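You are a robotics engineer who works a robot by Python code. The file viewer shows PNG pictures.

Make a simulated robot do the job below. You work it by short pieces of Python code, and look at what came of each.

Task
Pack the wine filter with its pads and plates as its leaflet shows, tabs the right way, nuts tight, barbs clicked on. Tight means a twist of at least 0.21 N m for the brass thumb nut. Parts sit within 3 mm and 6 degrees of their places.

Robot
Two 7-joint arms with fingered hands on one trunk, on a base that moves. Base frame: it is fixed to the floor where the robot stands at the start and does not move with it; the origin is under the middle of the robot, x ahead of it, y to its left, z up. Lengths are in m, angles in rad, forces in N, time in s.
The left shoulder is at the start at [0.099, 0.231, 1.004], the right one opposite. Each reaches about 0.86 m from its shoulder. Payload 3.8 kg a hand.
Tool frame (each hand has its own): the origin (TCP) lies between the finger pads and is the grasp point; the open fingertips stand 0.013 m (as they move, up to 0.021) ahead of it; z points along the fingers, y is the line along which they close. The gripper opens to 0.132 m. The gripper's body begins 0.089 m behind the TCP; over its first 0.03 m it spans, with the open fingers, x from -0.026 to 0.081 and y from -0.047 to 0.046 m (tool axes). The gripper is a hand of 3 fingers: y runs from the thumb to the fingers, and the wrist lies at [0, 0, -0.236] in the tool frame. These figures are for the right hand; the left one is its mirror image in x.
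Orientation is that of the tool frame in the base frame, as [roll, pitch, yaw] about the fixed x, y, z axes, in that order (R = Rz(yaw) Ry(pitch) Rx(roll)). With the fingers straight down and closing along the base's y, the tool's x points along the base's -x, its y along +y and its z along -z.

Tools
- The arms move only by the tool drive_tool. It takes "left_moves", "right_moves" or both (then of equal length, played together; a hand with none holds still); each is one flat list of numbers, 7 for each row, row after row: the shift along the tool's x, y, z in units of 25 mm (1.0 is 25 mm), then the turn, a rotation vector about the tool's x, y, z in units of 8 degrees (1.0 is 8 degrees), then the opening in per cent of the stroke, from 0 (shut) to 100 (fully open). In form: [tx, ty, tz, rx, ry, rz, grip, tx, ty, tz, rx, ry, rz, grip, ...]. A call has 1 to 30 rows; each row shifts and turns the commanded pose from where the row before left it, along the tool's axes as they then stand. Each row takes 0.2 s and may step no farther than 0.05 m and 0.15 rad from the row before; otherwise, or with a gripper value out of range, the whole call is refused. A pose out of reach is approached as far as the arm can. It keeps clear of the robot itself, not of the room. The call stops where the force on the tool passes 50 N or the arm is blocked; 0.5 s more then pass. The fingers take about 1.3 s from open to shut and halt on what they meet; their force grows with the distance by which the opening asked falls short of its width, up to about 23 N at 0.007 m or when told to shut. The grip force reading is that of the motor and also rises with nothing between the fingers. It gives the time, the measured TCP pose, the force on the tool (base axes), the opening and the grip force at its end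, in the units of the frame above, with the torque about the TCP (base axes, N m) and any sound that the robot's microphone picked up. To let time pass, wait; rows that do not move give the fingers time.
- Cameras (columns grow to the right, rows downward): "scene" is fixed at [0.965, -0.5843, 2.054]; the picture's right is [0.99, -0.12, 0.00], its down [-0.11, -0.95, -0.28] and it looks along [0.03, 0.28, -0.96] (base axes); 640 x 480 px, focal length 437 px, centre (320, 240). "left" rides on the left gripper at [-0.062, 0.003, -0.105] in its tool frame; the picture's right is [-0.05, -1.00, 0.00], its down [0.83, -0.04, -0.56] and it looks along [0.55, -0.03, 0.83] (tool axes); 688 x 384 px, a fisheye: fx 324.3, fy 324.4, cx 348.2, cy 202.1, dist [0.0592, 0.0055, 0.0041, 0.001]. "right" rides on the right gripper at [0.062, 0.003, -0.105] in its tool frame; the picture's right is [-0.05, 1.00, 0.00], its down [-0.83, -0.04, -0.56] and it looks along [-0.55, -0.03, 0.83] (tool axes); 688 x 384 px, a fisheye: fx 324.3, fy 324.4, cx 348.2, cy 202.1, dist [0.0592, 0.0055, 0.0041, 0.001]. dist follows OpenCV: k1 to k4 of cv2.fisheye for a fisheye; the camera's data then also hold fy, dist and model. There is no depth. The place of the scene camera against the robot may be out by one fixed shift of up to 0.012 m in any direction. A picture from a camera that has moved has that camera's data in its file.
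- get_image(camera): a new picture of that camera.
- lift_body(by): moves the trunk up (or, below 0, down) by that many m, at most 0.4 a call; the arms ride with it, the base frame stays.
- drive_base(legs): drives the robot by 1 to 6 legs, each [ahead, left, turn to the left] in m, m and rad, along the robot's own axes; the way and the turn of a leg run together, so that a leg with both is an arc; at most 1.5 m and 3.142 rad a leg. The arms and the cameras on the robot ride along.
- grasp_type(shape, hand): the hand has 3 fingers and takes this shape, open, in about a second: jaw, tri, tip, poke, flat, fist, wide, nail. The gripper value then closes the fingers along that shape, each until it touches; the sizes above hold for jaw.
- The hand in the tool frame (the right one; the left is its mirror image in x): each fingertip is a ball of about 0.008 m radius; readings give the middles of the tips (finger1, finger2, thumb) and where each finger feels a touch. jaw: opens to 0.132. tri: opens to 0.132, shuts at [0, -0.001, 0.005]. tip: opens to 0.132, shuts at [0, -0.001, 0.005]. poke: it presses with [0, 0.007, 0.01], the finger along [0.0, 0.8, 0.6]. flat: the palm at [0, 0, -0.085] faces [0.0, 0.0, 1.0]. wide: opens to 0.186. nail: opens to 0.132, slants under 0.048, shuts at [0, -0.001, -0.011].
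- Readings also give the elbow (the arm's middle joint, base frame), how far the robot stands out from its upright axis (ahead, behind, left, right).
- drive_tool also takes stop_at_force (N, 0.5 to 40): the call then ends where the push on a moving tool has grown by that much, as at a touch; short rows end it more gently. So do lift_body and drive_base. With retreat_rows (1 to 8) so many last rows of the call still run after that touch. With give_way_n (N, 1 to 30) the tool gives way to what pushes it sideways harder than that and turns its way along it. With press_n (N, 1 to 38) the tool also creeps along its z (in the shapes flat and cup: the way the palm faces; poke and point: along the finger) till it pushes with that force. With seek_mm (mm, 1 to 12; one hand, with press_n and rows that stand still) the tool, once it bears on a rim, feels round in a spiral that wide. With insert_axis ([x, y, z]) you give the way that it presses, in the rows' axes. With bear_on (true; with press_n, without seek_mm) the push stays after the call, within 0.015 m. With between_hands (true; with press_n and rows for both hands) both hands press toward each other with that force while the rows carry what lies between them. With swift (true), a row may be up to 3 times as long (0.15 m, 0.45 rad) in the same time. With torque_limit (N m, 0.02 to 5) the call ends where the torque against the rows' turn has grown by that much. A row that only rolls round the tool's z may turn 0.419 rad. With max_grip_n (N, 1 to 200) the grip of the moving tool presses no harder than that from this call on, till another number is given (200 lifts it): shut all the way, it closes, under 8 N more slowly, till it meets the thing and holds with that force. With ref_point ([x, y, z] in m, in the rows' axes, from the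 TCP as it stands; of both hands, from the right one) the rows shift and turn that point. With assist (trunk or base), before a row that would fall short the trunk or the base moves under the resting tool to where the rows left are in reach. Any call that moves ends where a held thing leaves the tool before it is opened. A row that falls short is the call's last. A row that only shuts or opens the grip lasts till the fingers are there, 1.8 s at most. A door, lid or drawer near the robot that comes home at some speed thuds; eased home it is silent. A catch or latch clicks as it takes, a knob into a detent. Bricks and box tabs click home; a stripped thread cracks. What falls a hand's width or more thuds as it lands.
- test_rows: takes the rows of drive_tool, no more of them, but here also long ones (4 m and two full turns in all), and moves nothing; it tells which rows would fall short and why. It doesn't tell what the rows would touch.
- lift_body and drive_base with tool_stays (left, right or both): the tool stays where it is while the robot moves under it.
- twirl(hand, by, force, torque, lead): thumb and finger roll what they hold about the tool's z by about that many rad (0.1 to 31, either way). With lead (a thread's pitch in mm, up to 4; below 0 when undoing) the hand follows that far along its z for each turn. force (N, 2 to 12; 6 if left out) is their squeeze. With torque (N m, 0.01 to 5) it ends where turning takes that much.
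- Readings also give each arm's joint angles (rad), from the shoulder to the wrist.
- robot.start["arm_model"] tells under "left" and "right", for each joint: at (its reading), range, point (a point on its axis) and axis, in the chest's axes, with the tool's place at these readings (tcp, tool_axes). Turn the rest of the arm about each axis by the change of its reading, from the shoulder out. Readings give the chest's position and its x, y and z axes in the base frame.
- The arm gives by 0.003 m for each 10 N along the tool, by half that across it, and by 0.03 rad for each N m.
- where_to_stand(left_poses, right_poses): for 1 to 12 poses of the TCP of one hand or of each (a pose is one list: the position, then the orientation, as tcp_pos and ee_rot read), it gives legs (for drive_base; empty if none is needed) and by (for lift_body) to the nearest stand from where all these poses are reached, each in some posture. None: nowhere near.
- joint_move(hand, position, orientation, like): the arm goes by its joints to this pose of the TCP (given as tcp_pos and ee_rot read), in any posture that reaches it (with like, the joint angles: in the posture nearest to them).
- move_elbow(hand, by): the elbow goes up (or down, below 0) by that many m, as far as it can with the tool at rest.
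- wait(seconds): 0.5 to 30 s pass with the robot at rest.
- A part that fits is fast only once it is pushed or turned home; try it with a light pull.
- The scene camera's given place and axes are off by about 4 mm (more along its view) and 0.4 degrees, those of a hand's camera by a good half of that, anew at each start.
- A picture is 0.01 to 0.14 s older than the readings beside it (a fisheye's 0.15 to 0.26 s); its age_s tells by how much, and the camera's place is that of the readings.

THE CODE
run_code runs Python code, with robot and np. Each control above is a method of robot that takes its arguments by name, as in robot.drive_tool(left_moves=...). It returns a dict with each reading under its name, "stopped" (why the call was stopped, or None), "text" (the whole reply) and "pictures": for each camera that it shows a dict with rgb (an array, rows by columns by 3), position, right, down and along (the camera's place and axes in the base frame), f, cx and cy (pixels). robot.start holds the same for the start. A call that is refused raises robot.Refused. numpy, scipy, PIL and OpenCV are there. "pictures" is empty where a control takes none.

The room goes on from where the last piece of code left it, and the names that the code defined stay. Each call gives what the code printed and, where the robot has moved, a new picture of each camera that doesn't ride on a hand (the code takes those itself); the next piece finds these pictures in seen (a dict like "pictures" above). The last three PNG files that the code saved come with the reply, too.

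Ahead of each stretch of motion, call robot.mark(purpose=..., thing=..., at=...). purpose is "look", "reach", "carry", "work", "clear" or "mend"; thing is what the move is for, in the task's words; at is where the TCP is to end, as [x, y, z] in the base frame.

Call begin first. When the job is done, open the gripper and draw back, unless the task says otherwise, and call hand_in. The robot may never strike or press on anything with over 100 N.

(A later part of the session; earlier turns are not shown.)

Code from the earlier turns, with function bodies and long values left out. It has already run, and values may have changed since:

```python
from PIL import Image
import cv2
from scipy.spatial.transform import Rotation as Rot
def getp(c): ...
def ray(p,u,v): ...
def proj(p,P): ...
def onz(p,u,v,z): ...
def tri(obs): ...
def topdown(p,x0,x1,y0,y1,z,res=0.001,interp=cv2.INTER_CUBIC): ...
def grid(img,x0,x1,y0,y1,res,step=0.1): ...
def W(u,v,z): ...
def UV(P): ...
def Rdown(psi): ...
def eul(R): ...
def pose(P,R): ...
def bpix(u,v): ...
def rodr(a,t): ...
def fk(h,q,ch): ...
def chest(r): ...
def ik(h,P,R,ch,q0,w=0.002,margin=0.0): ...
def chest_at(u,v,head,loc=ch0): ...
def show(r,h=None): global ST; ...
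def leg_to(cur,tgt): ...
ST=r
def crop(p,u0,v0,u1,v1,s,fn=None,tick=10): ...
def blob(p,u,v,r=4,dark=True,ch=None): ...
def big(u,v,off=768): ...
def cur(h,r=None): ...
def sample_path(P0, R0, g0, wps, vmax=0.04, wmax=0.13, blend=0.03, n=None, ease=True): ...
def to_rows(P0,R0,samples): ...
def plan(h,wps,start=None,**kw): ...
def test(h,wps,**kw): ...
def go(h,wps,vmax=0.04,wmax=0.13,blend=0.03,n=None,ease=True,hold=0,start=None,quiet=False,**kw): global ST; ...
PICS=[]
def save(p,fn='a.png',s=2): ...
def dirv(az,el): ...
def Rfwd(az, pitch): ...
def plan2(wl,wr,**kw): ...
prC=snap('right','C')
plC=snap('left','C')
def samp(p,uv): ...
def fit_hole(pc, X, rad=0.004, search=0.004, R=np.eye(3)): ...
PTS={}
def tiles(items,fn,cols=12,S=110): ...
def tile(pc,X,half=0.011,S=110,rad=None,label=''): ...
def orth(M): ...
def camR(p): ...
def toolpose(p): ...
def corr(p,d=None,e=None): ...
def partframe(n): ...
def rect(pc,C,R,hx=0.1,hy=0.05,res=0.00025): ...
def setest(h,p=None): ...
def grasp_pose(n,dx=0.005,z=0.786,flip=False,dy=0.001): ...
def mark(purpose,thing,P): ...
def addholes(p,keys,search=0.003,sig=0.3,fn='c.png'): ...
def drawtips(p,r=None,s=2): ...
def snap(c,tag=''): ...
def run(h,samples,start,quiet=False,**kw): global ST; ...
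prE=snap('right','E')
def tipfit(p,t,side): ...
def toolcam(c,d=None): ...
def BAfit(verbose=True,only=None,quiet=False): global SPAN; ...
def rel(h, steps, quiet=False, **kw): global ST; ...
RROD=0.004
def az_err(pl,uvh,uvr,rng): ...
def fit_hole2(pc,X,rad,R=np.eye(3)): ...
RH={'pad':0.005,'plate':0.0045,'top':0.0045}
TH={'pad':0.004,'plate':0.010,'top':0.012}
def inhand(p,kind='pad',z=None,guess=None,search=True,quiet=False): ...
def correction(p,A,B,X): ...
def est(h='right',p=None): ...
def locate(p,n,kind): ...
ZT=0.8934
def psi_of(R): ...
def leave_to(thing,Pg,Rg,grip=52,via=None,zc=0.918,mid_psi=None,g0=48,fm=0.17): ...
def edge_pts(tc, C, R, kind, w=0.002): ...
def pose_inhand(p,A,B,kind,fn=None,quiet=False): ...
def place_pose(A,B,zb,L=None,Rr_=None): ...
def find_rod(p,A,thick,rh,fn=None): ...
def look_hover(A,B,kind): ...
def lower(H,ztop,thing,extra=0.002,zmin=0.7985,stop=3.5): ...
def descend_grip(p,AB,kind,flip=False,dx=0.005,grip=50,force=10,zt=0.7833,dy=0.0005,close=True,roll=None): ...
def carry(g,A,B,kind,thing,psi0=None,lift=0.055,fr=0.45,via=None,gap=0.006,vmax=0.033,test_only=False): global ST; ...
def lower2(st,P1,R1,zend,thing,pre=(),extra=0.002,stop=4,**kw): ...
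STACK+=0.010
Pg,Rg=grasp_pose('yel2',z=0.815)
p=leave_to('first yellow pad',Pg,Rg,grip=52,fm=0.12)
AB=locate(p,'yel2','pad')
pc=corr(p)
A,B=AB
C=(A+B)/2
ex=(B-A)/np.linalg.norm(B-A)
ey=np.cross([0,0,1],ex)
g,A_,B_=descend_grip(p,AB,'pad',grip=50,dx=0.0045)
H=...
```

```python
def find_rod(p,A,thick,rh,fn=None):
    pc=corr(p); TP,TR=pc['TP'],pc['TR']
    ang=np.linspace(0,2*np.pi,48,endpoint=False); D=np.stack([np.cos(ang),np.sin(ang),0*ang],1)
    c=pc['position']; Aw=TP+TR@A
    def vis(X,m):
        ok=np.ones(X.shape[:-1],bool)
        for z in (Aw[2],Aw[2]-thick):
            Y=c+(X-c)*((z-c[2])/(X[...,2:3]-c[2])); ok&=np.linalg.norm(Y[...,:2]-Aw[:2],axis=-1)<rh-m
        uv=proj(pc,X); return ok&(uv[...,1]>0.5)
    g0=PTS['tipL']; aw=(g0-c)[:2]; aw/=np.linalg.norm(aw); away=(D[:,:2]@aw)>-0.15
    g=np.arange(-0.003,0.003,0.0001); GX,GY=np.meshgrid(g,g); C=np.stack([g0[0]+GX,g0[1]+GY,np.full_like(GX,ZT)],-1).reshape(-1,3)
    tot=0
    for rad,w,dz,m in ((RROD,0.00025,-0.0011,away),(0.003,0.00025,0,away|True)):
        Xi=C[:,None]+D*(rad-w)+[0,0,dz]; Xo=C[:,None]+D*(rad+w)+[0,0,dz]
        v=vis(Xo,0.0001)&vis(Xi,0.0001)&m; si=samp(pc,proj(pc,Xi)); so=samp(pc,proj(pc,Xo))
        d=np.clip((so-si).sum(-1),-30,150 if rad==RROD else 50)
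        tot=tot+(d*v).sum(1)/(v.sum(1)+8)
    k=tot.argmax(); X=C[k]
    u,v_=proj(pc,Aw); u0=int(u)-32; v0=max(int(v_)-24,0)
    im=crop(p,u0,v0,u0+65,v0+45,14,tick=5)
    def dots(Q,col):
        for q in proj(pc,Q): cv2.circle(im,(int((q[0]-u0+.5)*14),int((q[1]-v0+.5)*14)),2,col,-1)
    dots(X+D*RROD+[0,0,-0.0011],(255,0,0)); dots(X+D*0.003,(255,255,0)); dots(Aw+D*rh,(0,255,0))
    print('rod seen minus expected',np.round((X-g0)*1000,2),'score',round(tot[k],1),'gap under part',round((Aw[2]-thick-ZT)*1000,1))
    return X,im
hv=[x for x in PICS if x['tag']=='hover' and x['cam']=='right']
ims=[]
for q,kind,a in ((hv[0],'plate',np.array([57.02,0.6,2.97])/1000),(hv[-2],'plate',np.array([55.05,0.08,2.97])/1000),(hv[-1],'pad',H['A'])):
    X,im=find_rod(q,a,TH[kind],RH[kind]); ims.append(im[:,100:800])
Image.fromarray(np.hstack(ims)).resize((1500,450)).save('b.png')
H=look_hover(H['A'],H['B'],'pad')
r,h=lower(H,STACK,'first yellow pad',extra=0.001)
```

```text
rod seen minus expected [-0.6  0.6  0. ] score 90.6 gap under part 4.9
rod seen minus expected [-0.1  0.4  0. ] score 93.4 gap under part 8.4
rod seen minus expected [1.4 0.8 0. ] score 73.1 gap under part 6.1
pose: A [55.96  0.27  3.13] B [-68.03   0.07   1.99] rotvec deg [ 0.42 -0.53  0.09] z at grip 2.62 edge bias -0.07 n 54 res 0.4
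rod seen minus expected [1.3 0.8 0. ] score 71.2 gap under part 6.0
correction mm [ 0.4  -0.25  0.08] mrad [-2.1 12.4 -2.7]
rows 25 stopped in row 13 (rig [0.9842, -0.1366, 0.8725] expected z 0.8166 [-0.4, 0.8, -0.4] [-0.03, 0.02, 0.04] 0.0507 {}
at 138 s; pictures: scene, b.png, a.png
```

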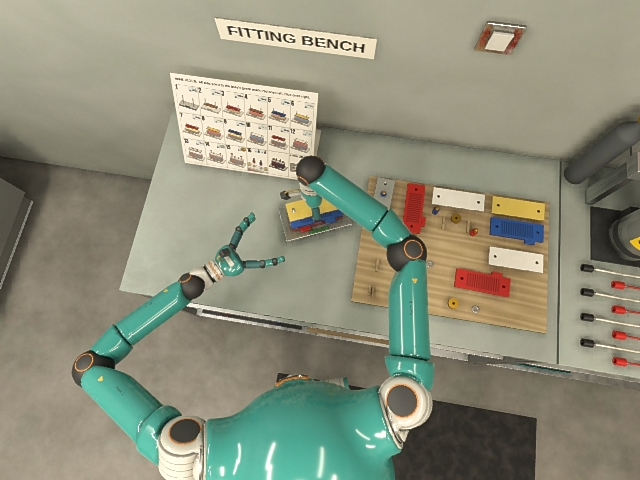

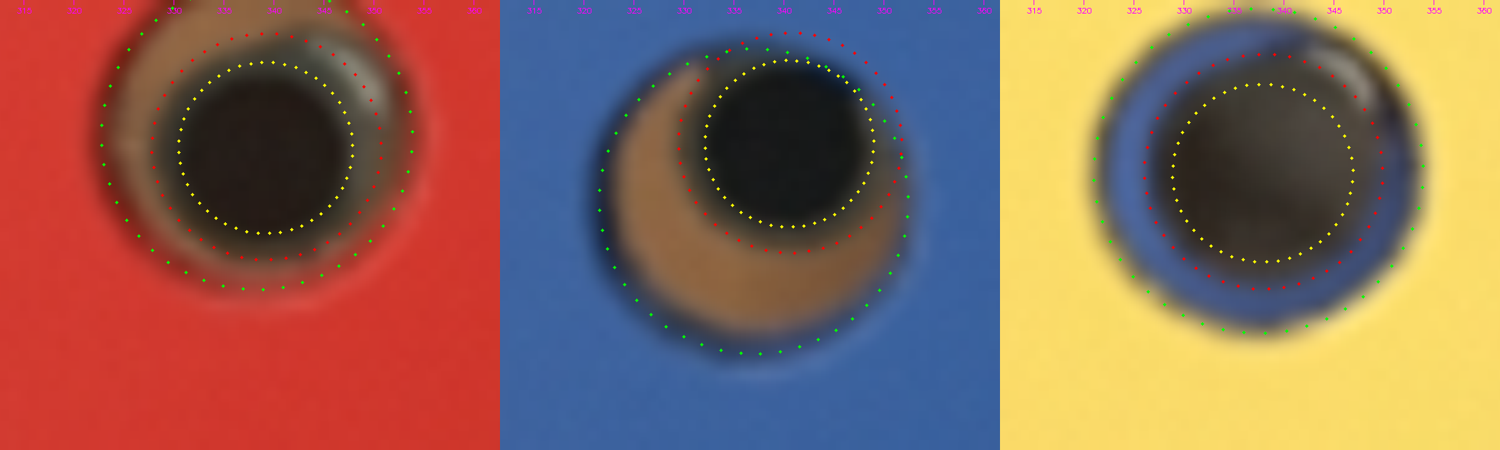

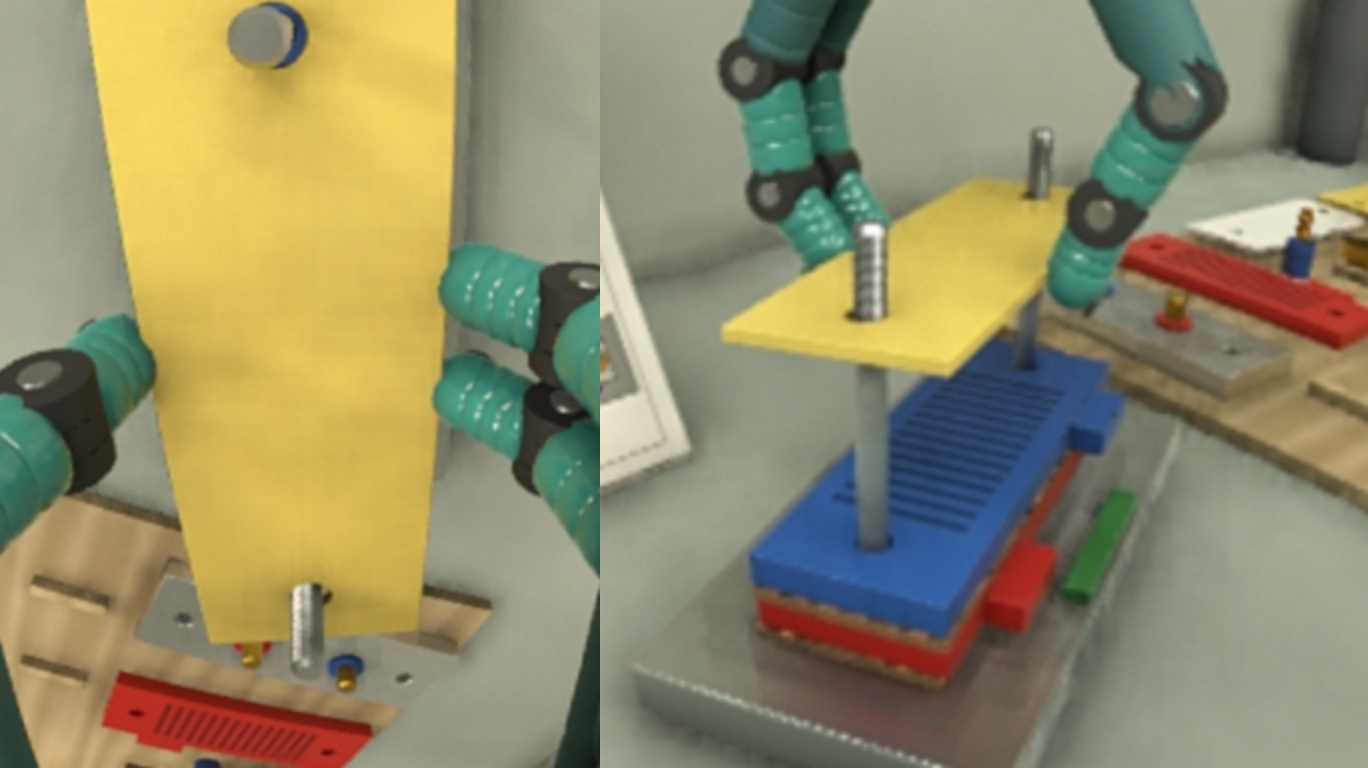

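```python
def find_tips(p,guess=None):
    pc=corr(p); c=pc['position']
    ang=np.linspace(0,2*np.pi,48,endpoint=False); D=np.stack([np.cos(ang),np.sin(ang),0*ang],1); out=[]; ims=[]
    for key in ('tipL','tipR'):
        g0=PTS[key]; aw=(g0-c)[:2]; aw/=np.linalg.norm(aw); away=(D[:,:2]@aw)>-0.3
        g=np.arange(-0.003,0.003,0.0001); GX,GY=np.meshgrid(g,g); C=np.stack([g0[0]+GX,g0[1]+GY,np.full_like(GX,ZT)],-1).reshape(-1,3)
        tot=0
        for rad,w,dz,m,cap in ((RROD,0.0003,-0.0011,away,150),(0.003,0.0003,0,away|True,40)) if key=='tipL' else ((RROD,0.0003,-0.0011,away,100),(RROD,0.0003,-0.005,np.abs(D[:,:2]@aw)<0.3,100),(RROD,0.0003,-0.009,np.abs(D[:,:2]@aw)<0.3,100)):
            Xi=C[:,None]+D[m]*(rad-w)+[0,0,dz]; Xo=C[:,None]+D[m]*(rad+w)+[0,0,dz]
            d=np.clip(np.linalg.norm(samp(pc,proj(pc,Xo))-samp(pc,proj(pc,Xi)),axis=-1),0,cap); tot=tot+d.mean(1)
        X=C[tot.argmax()]; out.append(X)
        u,v=proj(pc,X); u0=int(u)-25; v0=max(int(v)-27,0); im=crop(p,u0,v0,u0+50,v0+50,12,tick=5)
        for Q,col in ((X+D*RROD+[0,0,-0.0011],(255,0,0)),(X+D*0.003,(0,255,255))):
            for q in proj(pc,Q): cv2.circle(im,(int((q[0]-u0+.5)*12),int((q[1]-v0+.5)*12)),2,col,-1)
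        ims.append(im)
    Image.fromarray(np.hstack(ims)).save('b.png')
    print('tips minus expected',np.round((out[0]-PTS['tipL'])*1000,2),np.round((out[1]-PTS['tipR'])*1000,2))
    return out
def recentre(h,H):
    A2,B2,Rh=pose_inhand(h,H['A'],H['B'],H['kind'])
    pc=corr(h); st=(pc['TP'],pc['TR']); L,R_=find_tips(h)
    Aw,Bw=pc['TP']+pc['TR']@A2,pc['TP']+pc['TR']@B2
    e=(Bw-Aw); e[2]=0; e/=np.linalg.norm(e); n=np.cross([0,0,1],e)
    dl,dr=(L-Aw)@n,(R_-Bw)@n; dx=(L-Aw)@e; dpsi=(dr-dl)/0.124
    print('rods minus holes: along',round(dx*1000,2),'across',round(dl*1000,2),round(dr*1000,2))
    Rz=Rot.from_euler('z',dpsi).as_matrix(); P1=Aw+Rz@(pc['TP']-Aw)+e*dx+n*dl
    return st,P1,Rz@pc['TR'],(Aw[2]+Bw[2])/2
st,P1,R1,zc=recentre(h,H)
```

```text
pose: A [55.82 -0.01  2.47] B [-68.17   0.17   1.05] rotvec deg [ 2.54 -0.66 -0.07] z at grip 1.83 edge bias -0.04 n 54 res 0.44
tips minus expected [ 0.4 -0.4  0. ] [-3.  -0.4  0. ]
rods minus holes: along -0.3 across -1.18 -0.28
at 138 s; pictures: b.png
```

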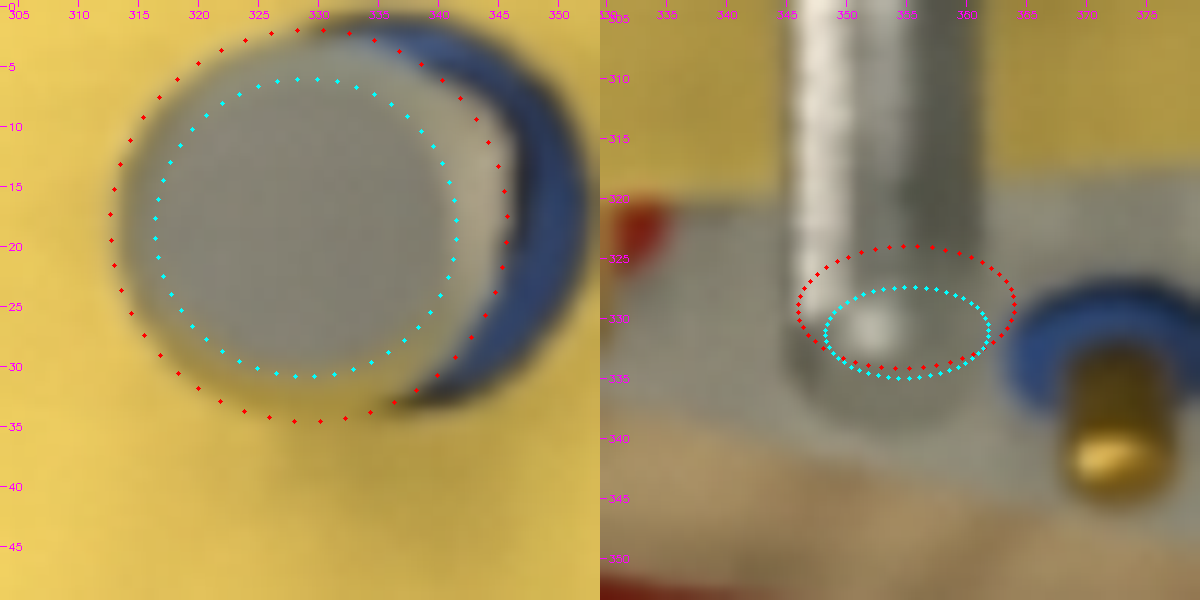

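```python
def recentre(h,H):
    A2,B2,Rh=pose_inhand(h,H['A'],H['B'],H['kind'])
    pc=corr(h); st=(pc['TP'],pc['TR']); L,_=find_tips(h); R_=L+PTS['tipR']-PTS['tipL']
    Aw,Bw=pc['TP']+pc['TR']@A2,pc['TP']+pc['TR']@B2
    e=(Bw-Aw); e[2]=0; e/=np.linalg.norm(e); n=np.cross([0,0,1],e)
    dl,dr=(L-Aw)@n,(R_-Bw)@n; dx=(L-Aw)@e; dpsi=(dr-dl)/0.124
    print('rods minus holes: along',round(dx*1000,2),'across',round(dl*1000,2),round(dr*1000,2))
    Rz=Rot.from_euler('z',dpsi).as_matrix(); P1=Aw+Rz@(pc['TP']-Aw)+e*dx+n*dl
    return st,P1,Rz@pc['TR'],(Aw[2]+Bw[2])/2
st,P1,R1,zc=recentre(h,H)
r,h=lower2(st,P1,R1,STACK+0.004+P1[2]-zc,'first yellow pad',pre=(0.001,0.001,-0.001,-0.003),extra=0.001)
```

```text
pose: A [55.82 -0.01  2.47] B [-68.17   0.17   1.05] rotvec deg [ 2.54 -0.66 -0.07] z at grip 1.83 edge bias -0.04 n 54 res 0.44
tips minus expected [ 0.4 -0.4  0. ] [-3.  -0.4  0. ]
rods minus holes: along -0.3 across -1.18 -0.77
rows 18  [0.9841, -0.1378, 0.8163] expected z 0.8158 [0.8, 0.3, 0.6] [0.02, 0.02, 0.0] 0.0507 {}
at 142 s; pictures: scene, b.png, a.png
```

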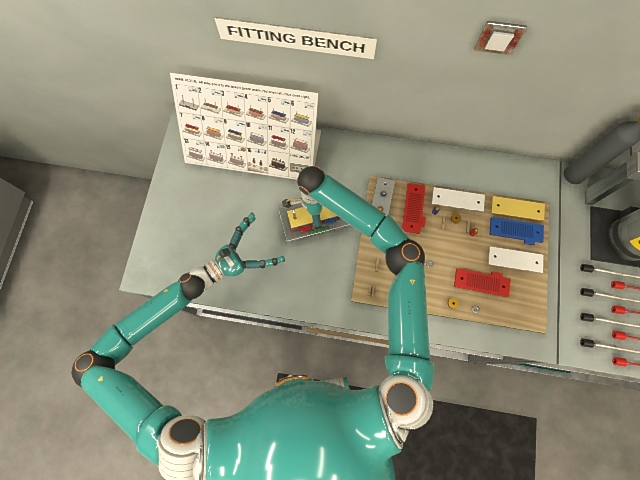

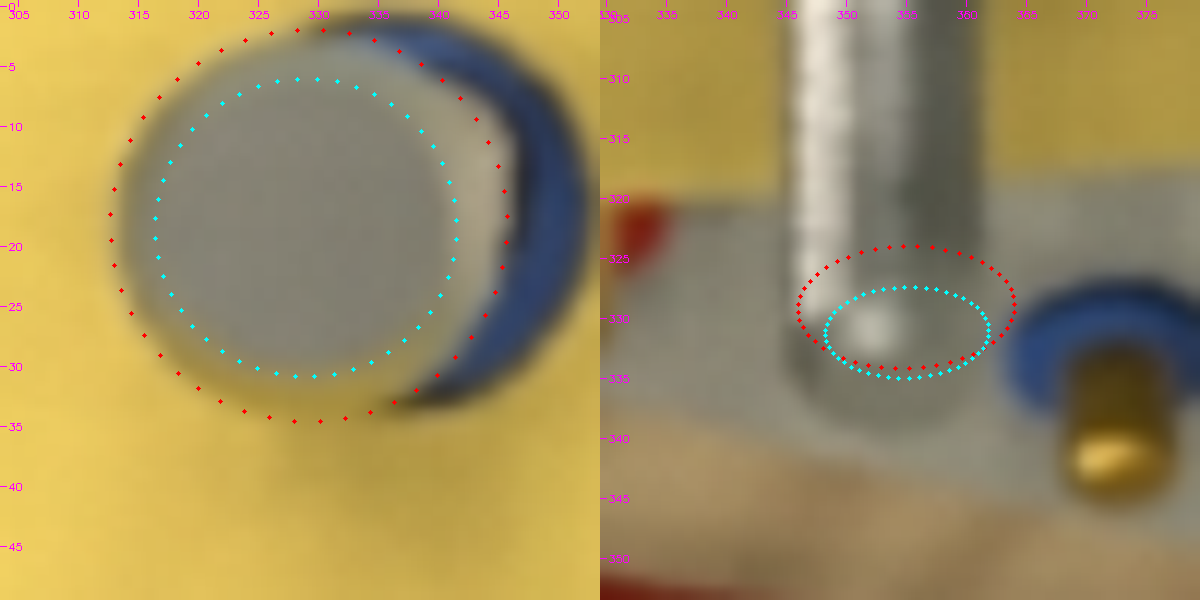

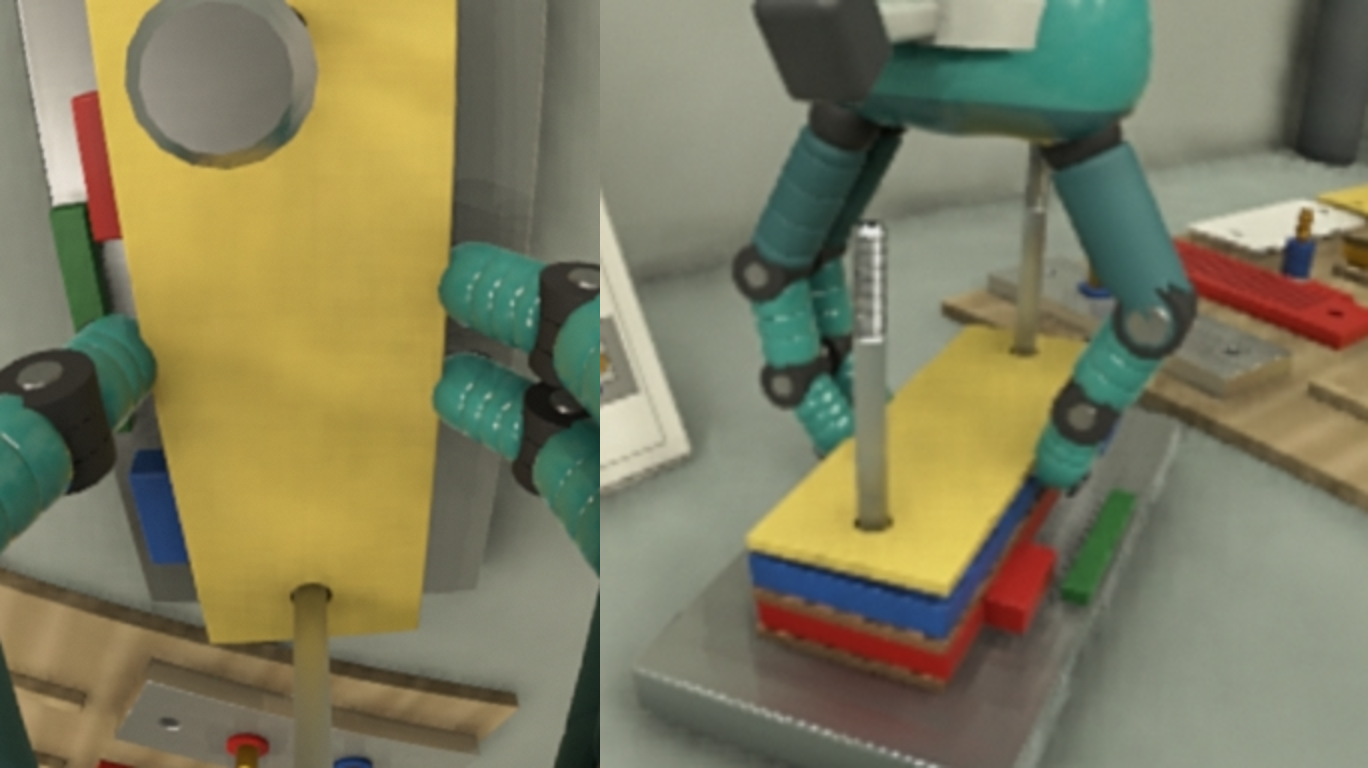

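```python
STACK+=0.004
pred2=[x for x in PICS if x['tag']=='red2'][0]; gred2=[x for x in PICS if x['tag']=='grip'][0]
pre=[x for x in PICS if x['tag']=='pre']
print('blue barb top',tri([(corr(pred2),*big(1275,41,0)),(corr(prE),*big(1283,704,0)),(corr(prC),*big(1357,365,0))]))
print('red barb top',tri([(corr(pred2),*big(946,546,0)),(corr(gred2),*big(970,655,0)),(corr(plC),*big(1010,144,0))]))
bbT=tri([(corr(pred2),*big(1275,41,0)),(corr(prE),*big(1283,704,0)),(corr(prC),*big(1357,365,0))])[0]
C,Rp_=partframe('red1'); print('barb in red1 frame',Rp_.T@(bbT-C))
# thumb joints in tool frame (they lie in x=0; discs are on the side faces)
l=PICS[-1]; hh=PICS[-2]; pl_=corr(l); pc=corr(hh)
def on_tool_plane(uv,x0):
    d=ray(pl_,*uv); n=pc['TR'][:,0]; t=((pc['TP']+n*x0-pl_['position'])@n)/(d@n); return pc['TR'].T@(pl_['position']+t*d-pc['TP'])
f=lambda u,v:(220+(u-600+.5)/3-.5,(v+.5)/3-.5)
print('thumb distal',on_tool_plane(f(1077,412),0.009),'mid',on_tool_plane(f(1146,328),0.011),'outer mid',on_tool_plane(f(1195,312),0.0),'outer distal',on_tool_plane(f(1118,425),0))
print('finger distal',on_tool_plane(f(779,384),0.021),'mid',on_tool_plane(f(751,274),0.022))
crop(pred2,540,0,688,60,9,'a.png');
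```

```text
blue barb top (array([ 1.3634, -0.164 ,  0.8111]), array([0.0006, 0.0002, 0.0006]))
red barb top (array([ 1.4674, -0.2478,  0.8098]), array([0.0006, 0.0008, 0.0002]))
barb in red1 frame [ 0.0002 -0.0672  0.0308]
thumb distal [ 0.009  -0.0382 -0.0181] mid [ 0.011  -0.0542 -0.047 ] outer mid [-0.     -0.0647 -0.0501] outer distal [ 0.     -0.0485 -0.0124]
finger distal [ 0.021   0.0492 -0.0139] mid [ 0.022   0.0559 -0.0474]
at 142 s; pictures: a.png
```

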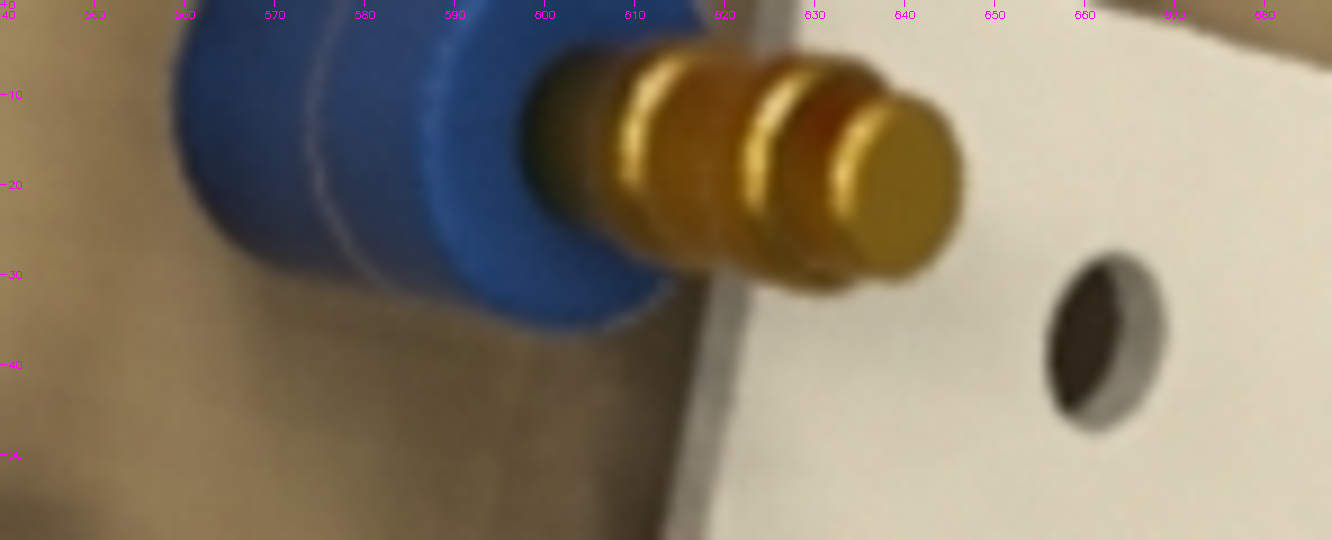

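```python
tc=toolcam('right')
def on_x(uv,x0): d=ray(tc,*uv); return tc['position']+d*(x0-tc['position'][0])/d[0]
print('thumb open 50%:',on_x(big(404,378,0),0.009),on_x(big(249,500,0),0.011),' fingers:',on_x(big(1025,283,0),0.021),on_x(big(1168,397,0),0.023))
Pg,Rg=grasp_pose('red1',z=0.83,dx=0.010,dy=0.002)
p=leave_to('second red plate',Pg,Rg,grip=48,fm=0.16)
AB=locate(p,'red1','plate')
```

```text
thumb open 50%: [ 0.009  -0.0476 -0.0162] [ 0.011  -0.058  -0.0486]  fingers: [ 0.021   0.0519 -0.0167] [ 0.023   0.0538 -0.0515]
None [1.294, -0.1558, 0.8321] 0.0637 [0.13, 0.58, -0.1] [1.595, 1.323, -0.981, 1.192, 1.545, -1.609, -0.969]
red1 0 (array([ 1.1, -1.8,  0. ]), np.float64(4.46), np.float64(0.08), 48)
red1 1 (array([ 1.5, -1.5,  0. ]), np.float64(4.66), np.float64(0.1), 48)
span 0.12438815654848459
at 146 s; pictures: scene, a.png, b.png
```

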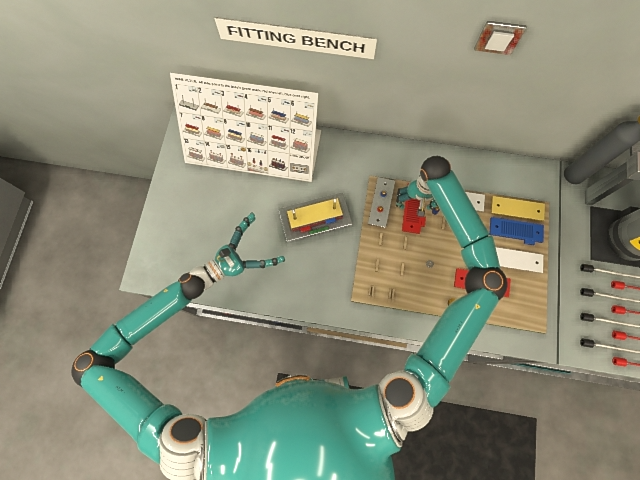

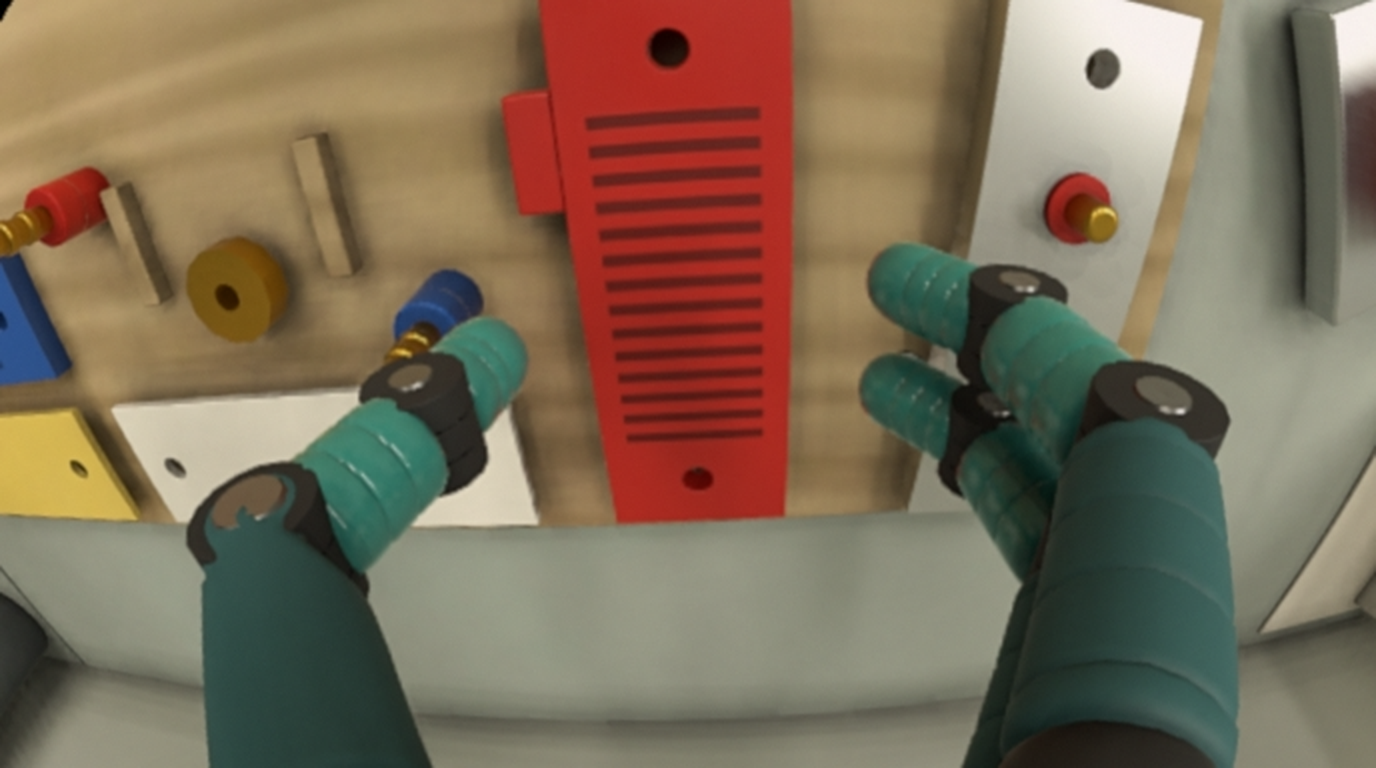

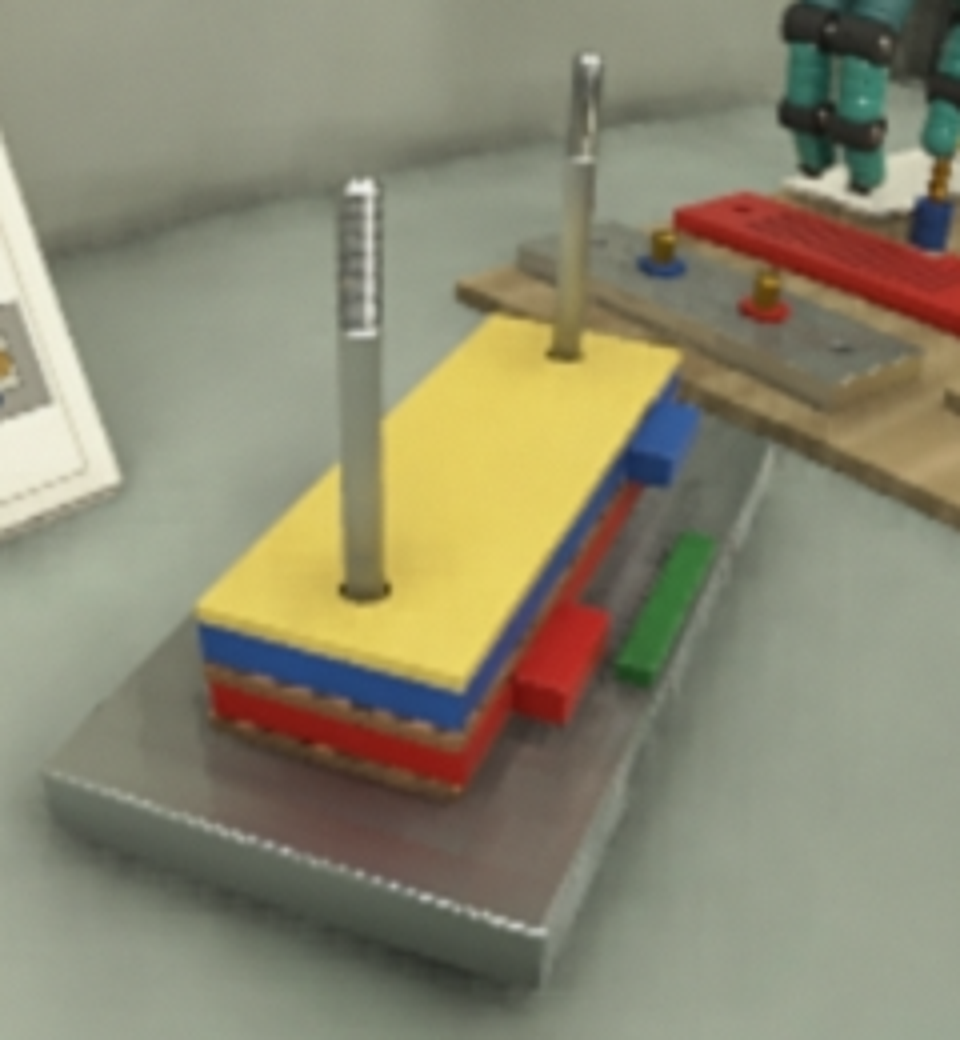

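```python
mark('reach','second red plate',[*((AB[0]+AB[1])/2)[:2],0.784])
g,A_,B_=descend_grip(p,AB,'plate',grip=47.5,dx=0.008,dy=0.001)
```

```text
shift [  2.8   2.2 -44.1]
touch: [1.2975, -0.151, 0.7828] [3.131, -0.003, -1.862] [None, None, [-0.0018, -0.0451, 0.0142]] [1.7, -0.4, 0.3] stopped in row 14 (r
grip: [1.2977, -0.151, 0.7831] 0.051 10.7 [[0.0116, 0.0274, 0.0052], [-0.0118, 0.0281, 0.0058], [0.0003, -0.0286, 0.005]] [-1.1, -0.4, 0.7] [[0.012, 0.034, 0.0054], [-0.0124, 0.0342, 0.0049], [0.0004, -0.0342, 0.0037]]
pose: A [55.54 -0.28  3.38] B [-68.46  -0.04   2.99] rotvec deg [ 0.71 -0.18 -0.11] z at grip 3.2 edge bias -0.17 n 41 res 0.43
at 151 s; pictures: scene, a.png
```

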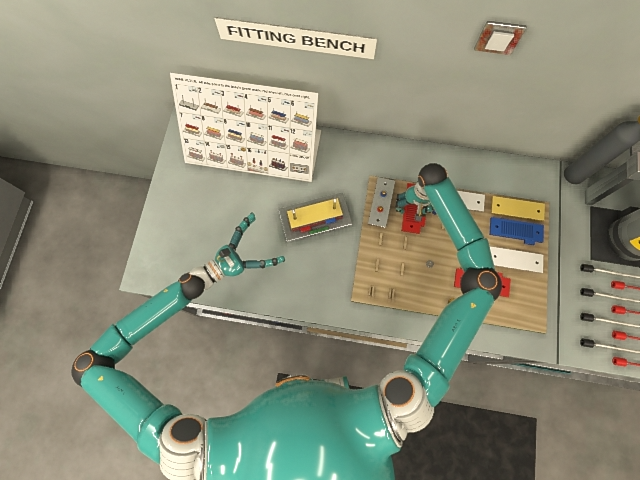

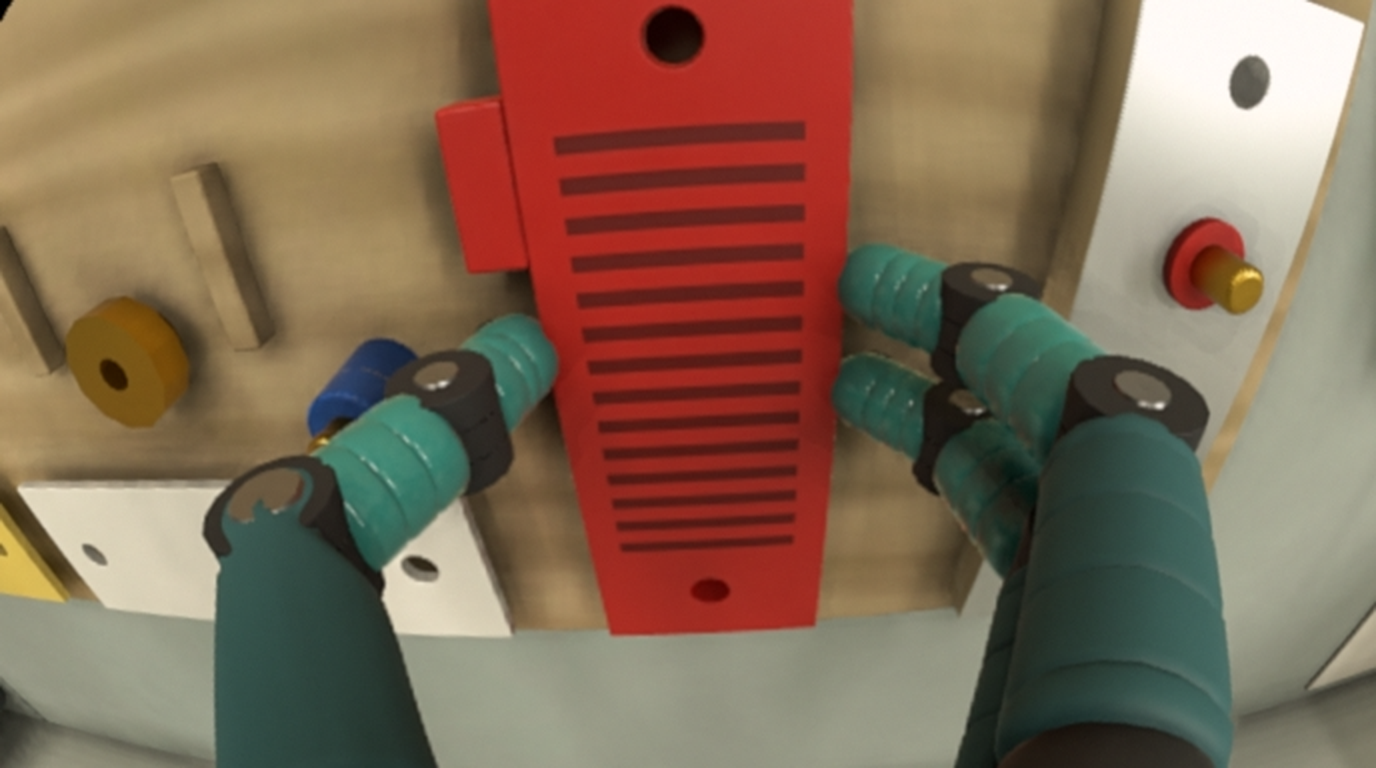

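```python
def carry(g,A,B,kind,thing,psi0=None,lift=0.055,fr=0.45,via=None,gap=0.005,vmax=0.033,test_only=False):
    global ST
    P0,R0=est(p=g)
    Pp,Rp=place_pose(A,B,ZT+gap+TH[kind])
    psi0=psi_of(R0) if psi0 is None else psi0; psi1=psi_of(Rp)
    d=Pp-P0; d[2]=0; L=np.linalg.norm(d); f=min(fr,max((L-0.22)/L,0.1))
    M=P0+d*f; M[2]=Pp[2]+0.018
    N=Pp+[0,0,0.022]
    wps=[(P0+[0,0,lift],R0,0)]+(via or [(M,Rdown(psi0+(psi1-psi0)*max(f,0.25)),0)])+[(N,Rp,0),(Pp+[0,0,0.008],Rp,0)]
    S=[(P0+[0,0,0.002],R0,0),(P0+[0,0,0.008],R0,0)]
    S+=sample_path(S[-1][0],R0,0,wps,vmax=vmax,blend=0.025); S+=[(Pp+[0,0,0.003],Rp,0)]+[(Pp,Rp,0)]*3
    rows=to_rows(P0,R0,S)
    t=robot.test_rows(right_moves=rows[:210])['text']
    if not t.startswith('every row') or test_only: print(len(S),t); return None
    mark('carry',thing,Pp)
    for i in range(0,len(rows),210):
        r=robot.drive_tool(right_moves=rows[i:i+210]); ST=r
        if r['stopped']: break
    print(len(S),r['stopped'],r['right_tcp_pos'],r['right_finger_gap'],r['right_grasp_force'],r.get('right_mean force'),r['right_joint angles'])
    if r['stopped']: return None
    return look_hover(A,B,kind)
def engage(H,thing,depth=0.019):
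    # correct without changing the lean unless it is large, and go down till the rods stand out of the holes
    st=H['st']; A2,B2=H['A'],H['B']; TP,TR=st
    tilt=Rot.from_matrix(H['tg'][1]@TR.T).as_rotvec(); 
    if np.hypot(tilt[0],tilt[1])>0.02: P1,R1=H['tg']
    else:
        R1=Rot.from_euler('z',tilt[2]).as_matrix()@TR
        Ab=A2+np.array([0,0,TH[H['kind']]])
        P1=np.r_[(H['X']-R1@Ab)[:2],TP[2]]
    zA=TP[2]-H['zc']; zeng=ZT+TH[H['kind']]+zA
    zs=[TP[2]-0.0005]
    while zs[-1]>zeng-0.003: zs.append(zs[-1]-0.0022)
    zs+=list(np.linspace(zs[-1],zeng-depth,5)[1:]); zs+=[zs[-1]]*2
    r=run('right',[(np.r_[P1[:2],z],R1,0) for z in zs],st,stop_at_force=3.5,quiet=True)
    print('engage',np.round((P1-TP)*1000,2),(r['stopped'] or '')[:22],r['right_tcp_pos'],'aim',round(zs[-1],4),r['right_contact_force'])
    h=snap('right','eng'); l=snap('left','eng')
    Image.fromarray(np.hstack([crop(h,200,0,500,384,2,tick=0),crop(l,220,0,476,256,3,tick=0)])).save('c.png')
    return r,h
H=carry(g,A_,B_,'plate','second red plate',lift=0.08)
```

```text
20 stopped in row 6 (right hand): the held thing left the tool; the commanded pose is now the measured one [1.2961, -0.1506, 0.8325] 0.0253 0.1 None [1.58, 1.307, -0.941, 1.162, 1.527, -1.62, -0.991]
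at 153 s; pictures: scene
```

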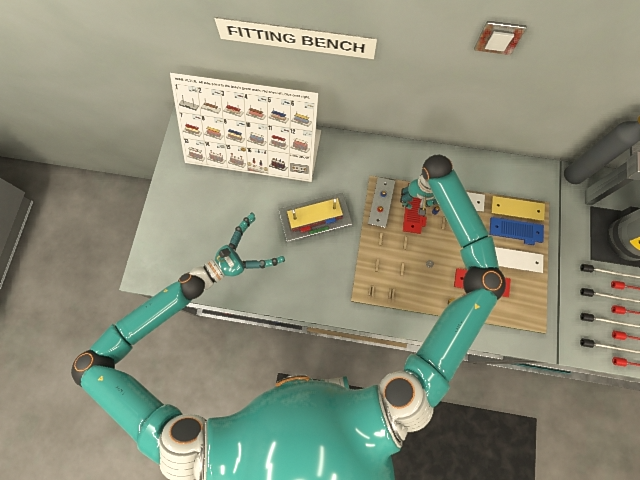

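```python
print(ST['text'])
r=robot.wait(seconds=0.5); show(r,'right')
p=snap('right'); q=snap('left'); save(p,'a.png'); crop(q,380,30,540,130,8,'b.png');
```

```text
clock: 152.5
left_tcp_pos: [0.8432, -0.2221, 0.8879]
left_ee_rot: [3.111, 1.486, -2.672]
left_contact_force: [0.1, -0.5, -0.1]
left_moment: [0.02, 0.02, -0.01]
left_finger_gap: 0.1319
left_grasp_force: 0.0
left_shape: jaw
left_fingertips: [[-0.012, 0.074, 0.0046], [0.0121, 0.0732, 0.005], [-0.0006, -0.0751, 0.0037]]
left_joint angles: [1.265, 1.154, -1.026, 1.925, 0.25, 0.11, 2.532]
left_elbow: [0.4108, -0.5199, 0.9627]
right_tcp_pos: [1.2961, -0.1506, 0.8325]
right_ee_rot: [3.132, -0.001, -1.862]
right_contact_force: [-0.1, -0.3, -0.1]
right_moment: [0.04, 0.0, -0.01]
right_finger_gap: 0.0253
right_grasp_force: 0.1
right_shape: jaw
right_fingertips: [[0.0118, 0.0213, 0.0047], [-0.0114, 0.0217, 0.0049], [0.0, -0.0202, 0.0036]]
right_joint angles: [1.58, 1.307, -0.941, 1.162, 1.527, -1.62, -0.991]
right_elbow: [1.357, -0.4474, 1.0532]
right joints allow a turn about the tool's z of: [4.014, -1.92]
trunk travel left (down, up): [-0.363, 0.119]
robot x, y, heading: [0.8937, -0.778, 1.641]
stands out: [0.643, 0.28, 0.538, 0.545]
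chest position: [0.8944, -0.7365, 1.0616]
chest axes: [[-0.0594, 0.8811, -0.4692], [-0.9977, -0.0672, 0.0001], [-0.0314, 0.4682, 0.8831]]
stopped in row 6 (right hand): the held thing left the tool; the commanded pose is now the measured one
stopped=None; clock=153.7; tcp_pos=[1.2962, -0.151, 0.8322]; ee_rot=[3.133, -0.001, -1.862]; contact_force=[1.3, 0.1, -0.4]; moment=[0.02, -0.02, -0.02]; finger_gap=0.0; grasp_force=10.5; joint angles=[1.578, 1.309, -0.942, 1.162, 1.527, -1.62, -0.991]
  extra: {'left_mean force': [-0.11, -0.51, -0.07], 'right_mean force': [-0.41, 0.24, 0.18]}
at 154 s; pictures: scene, a.png, b.png
```

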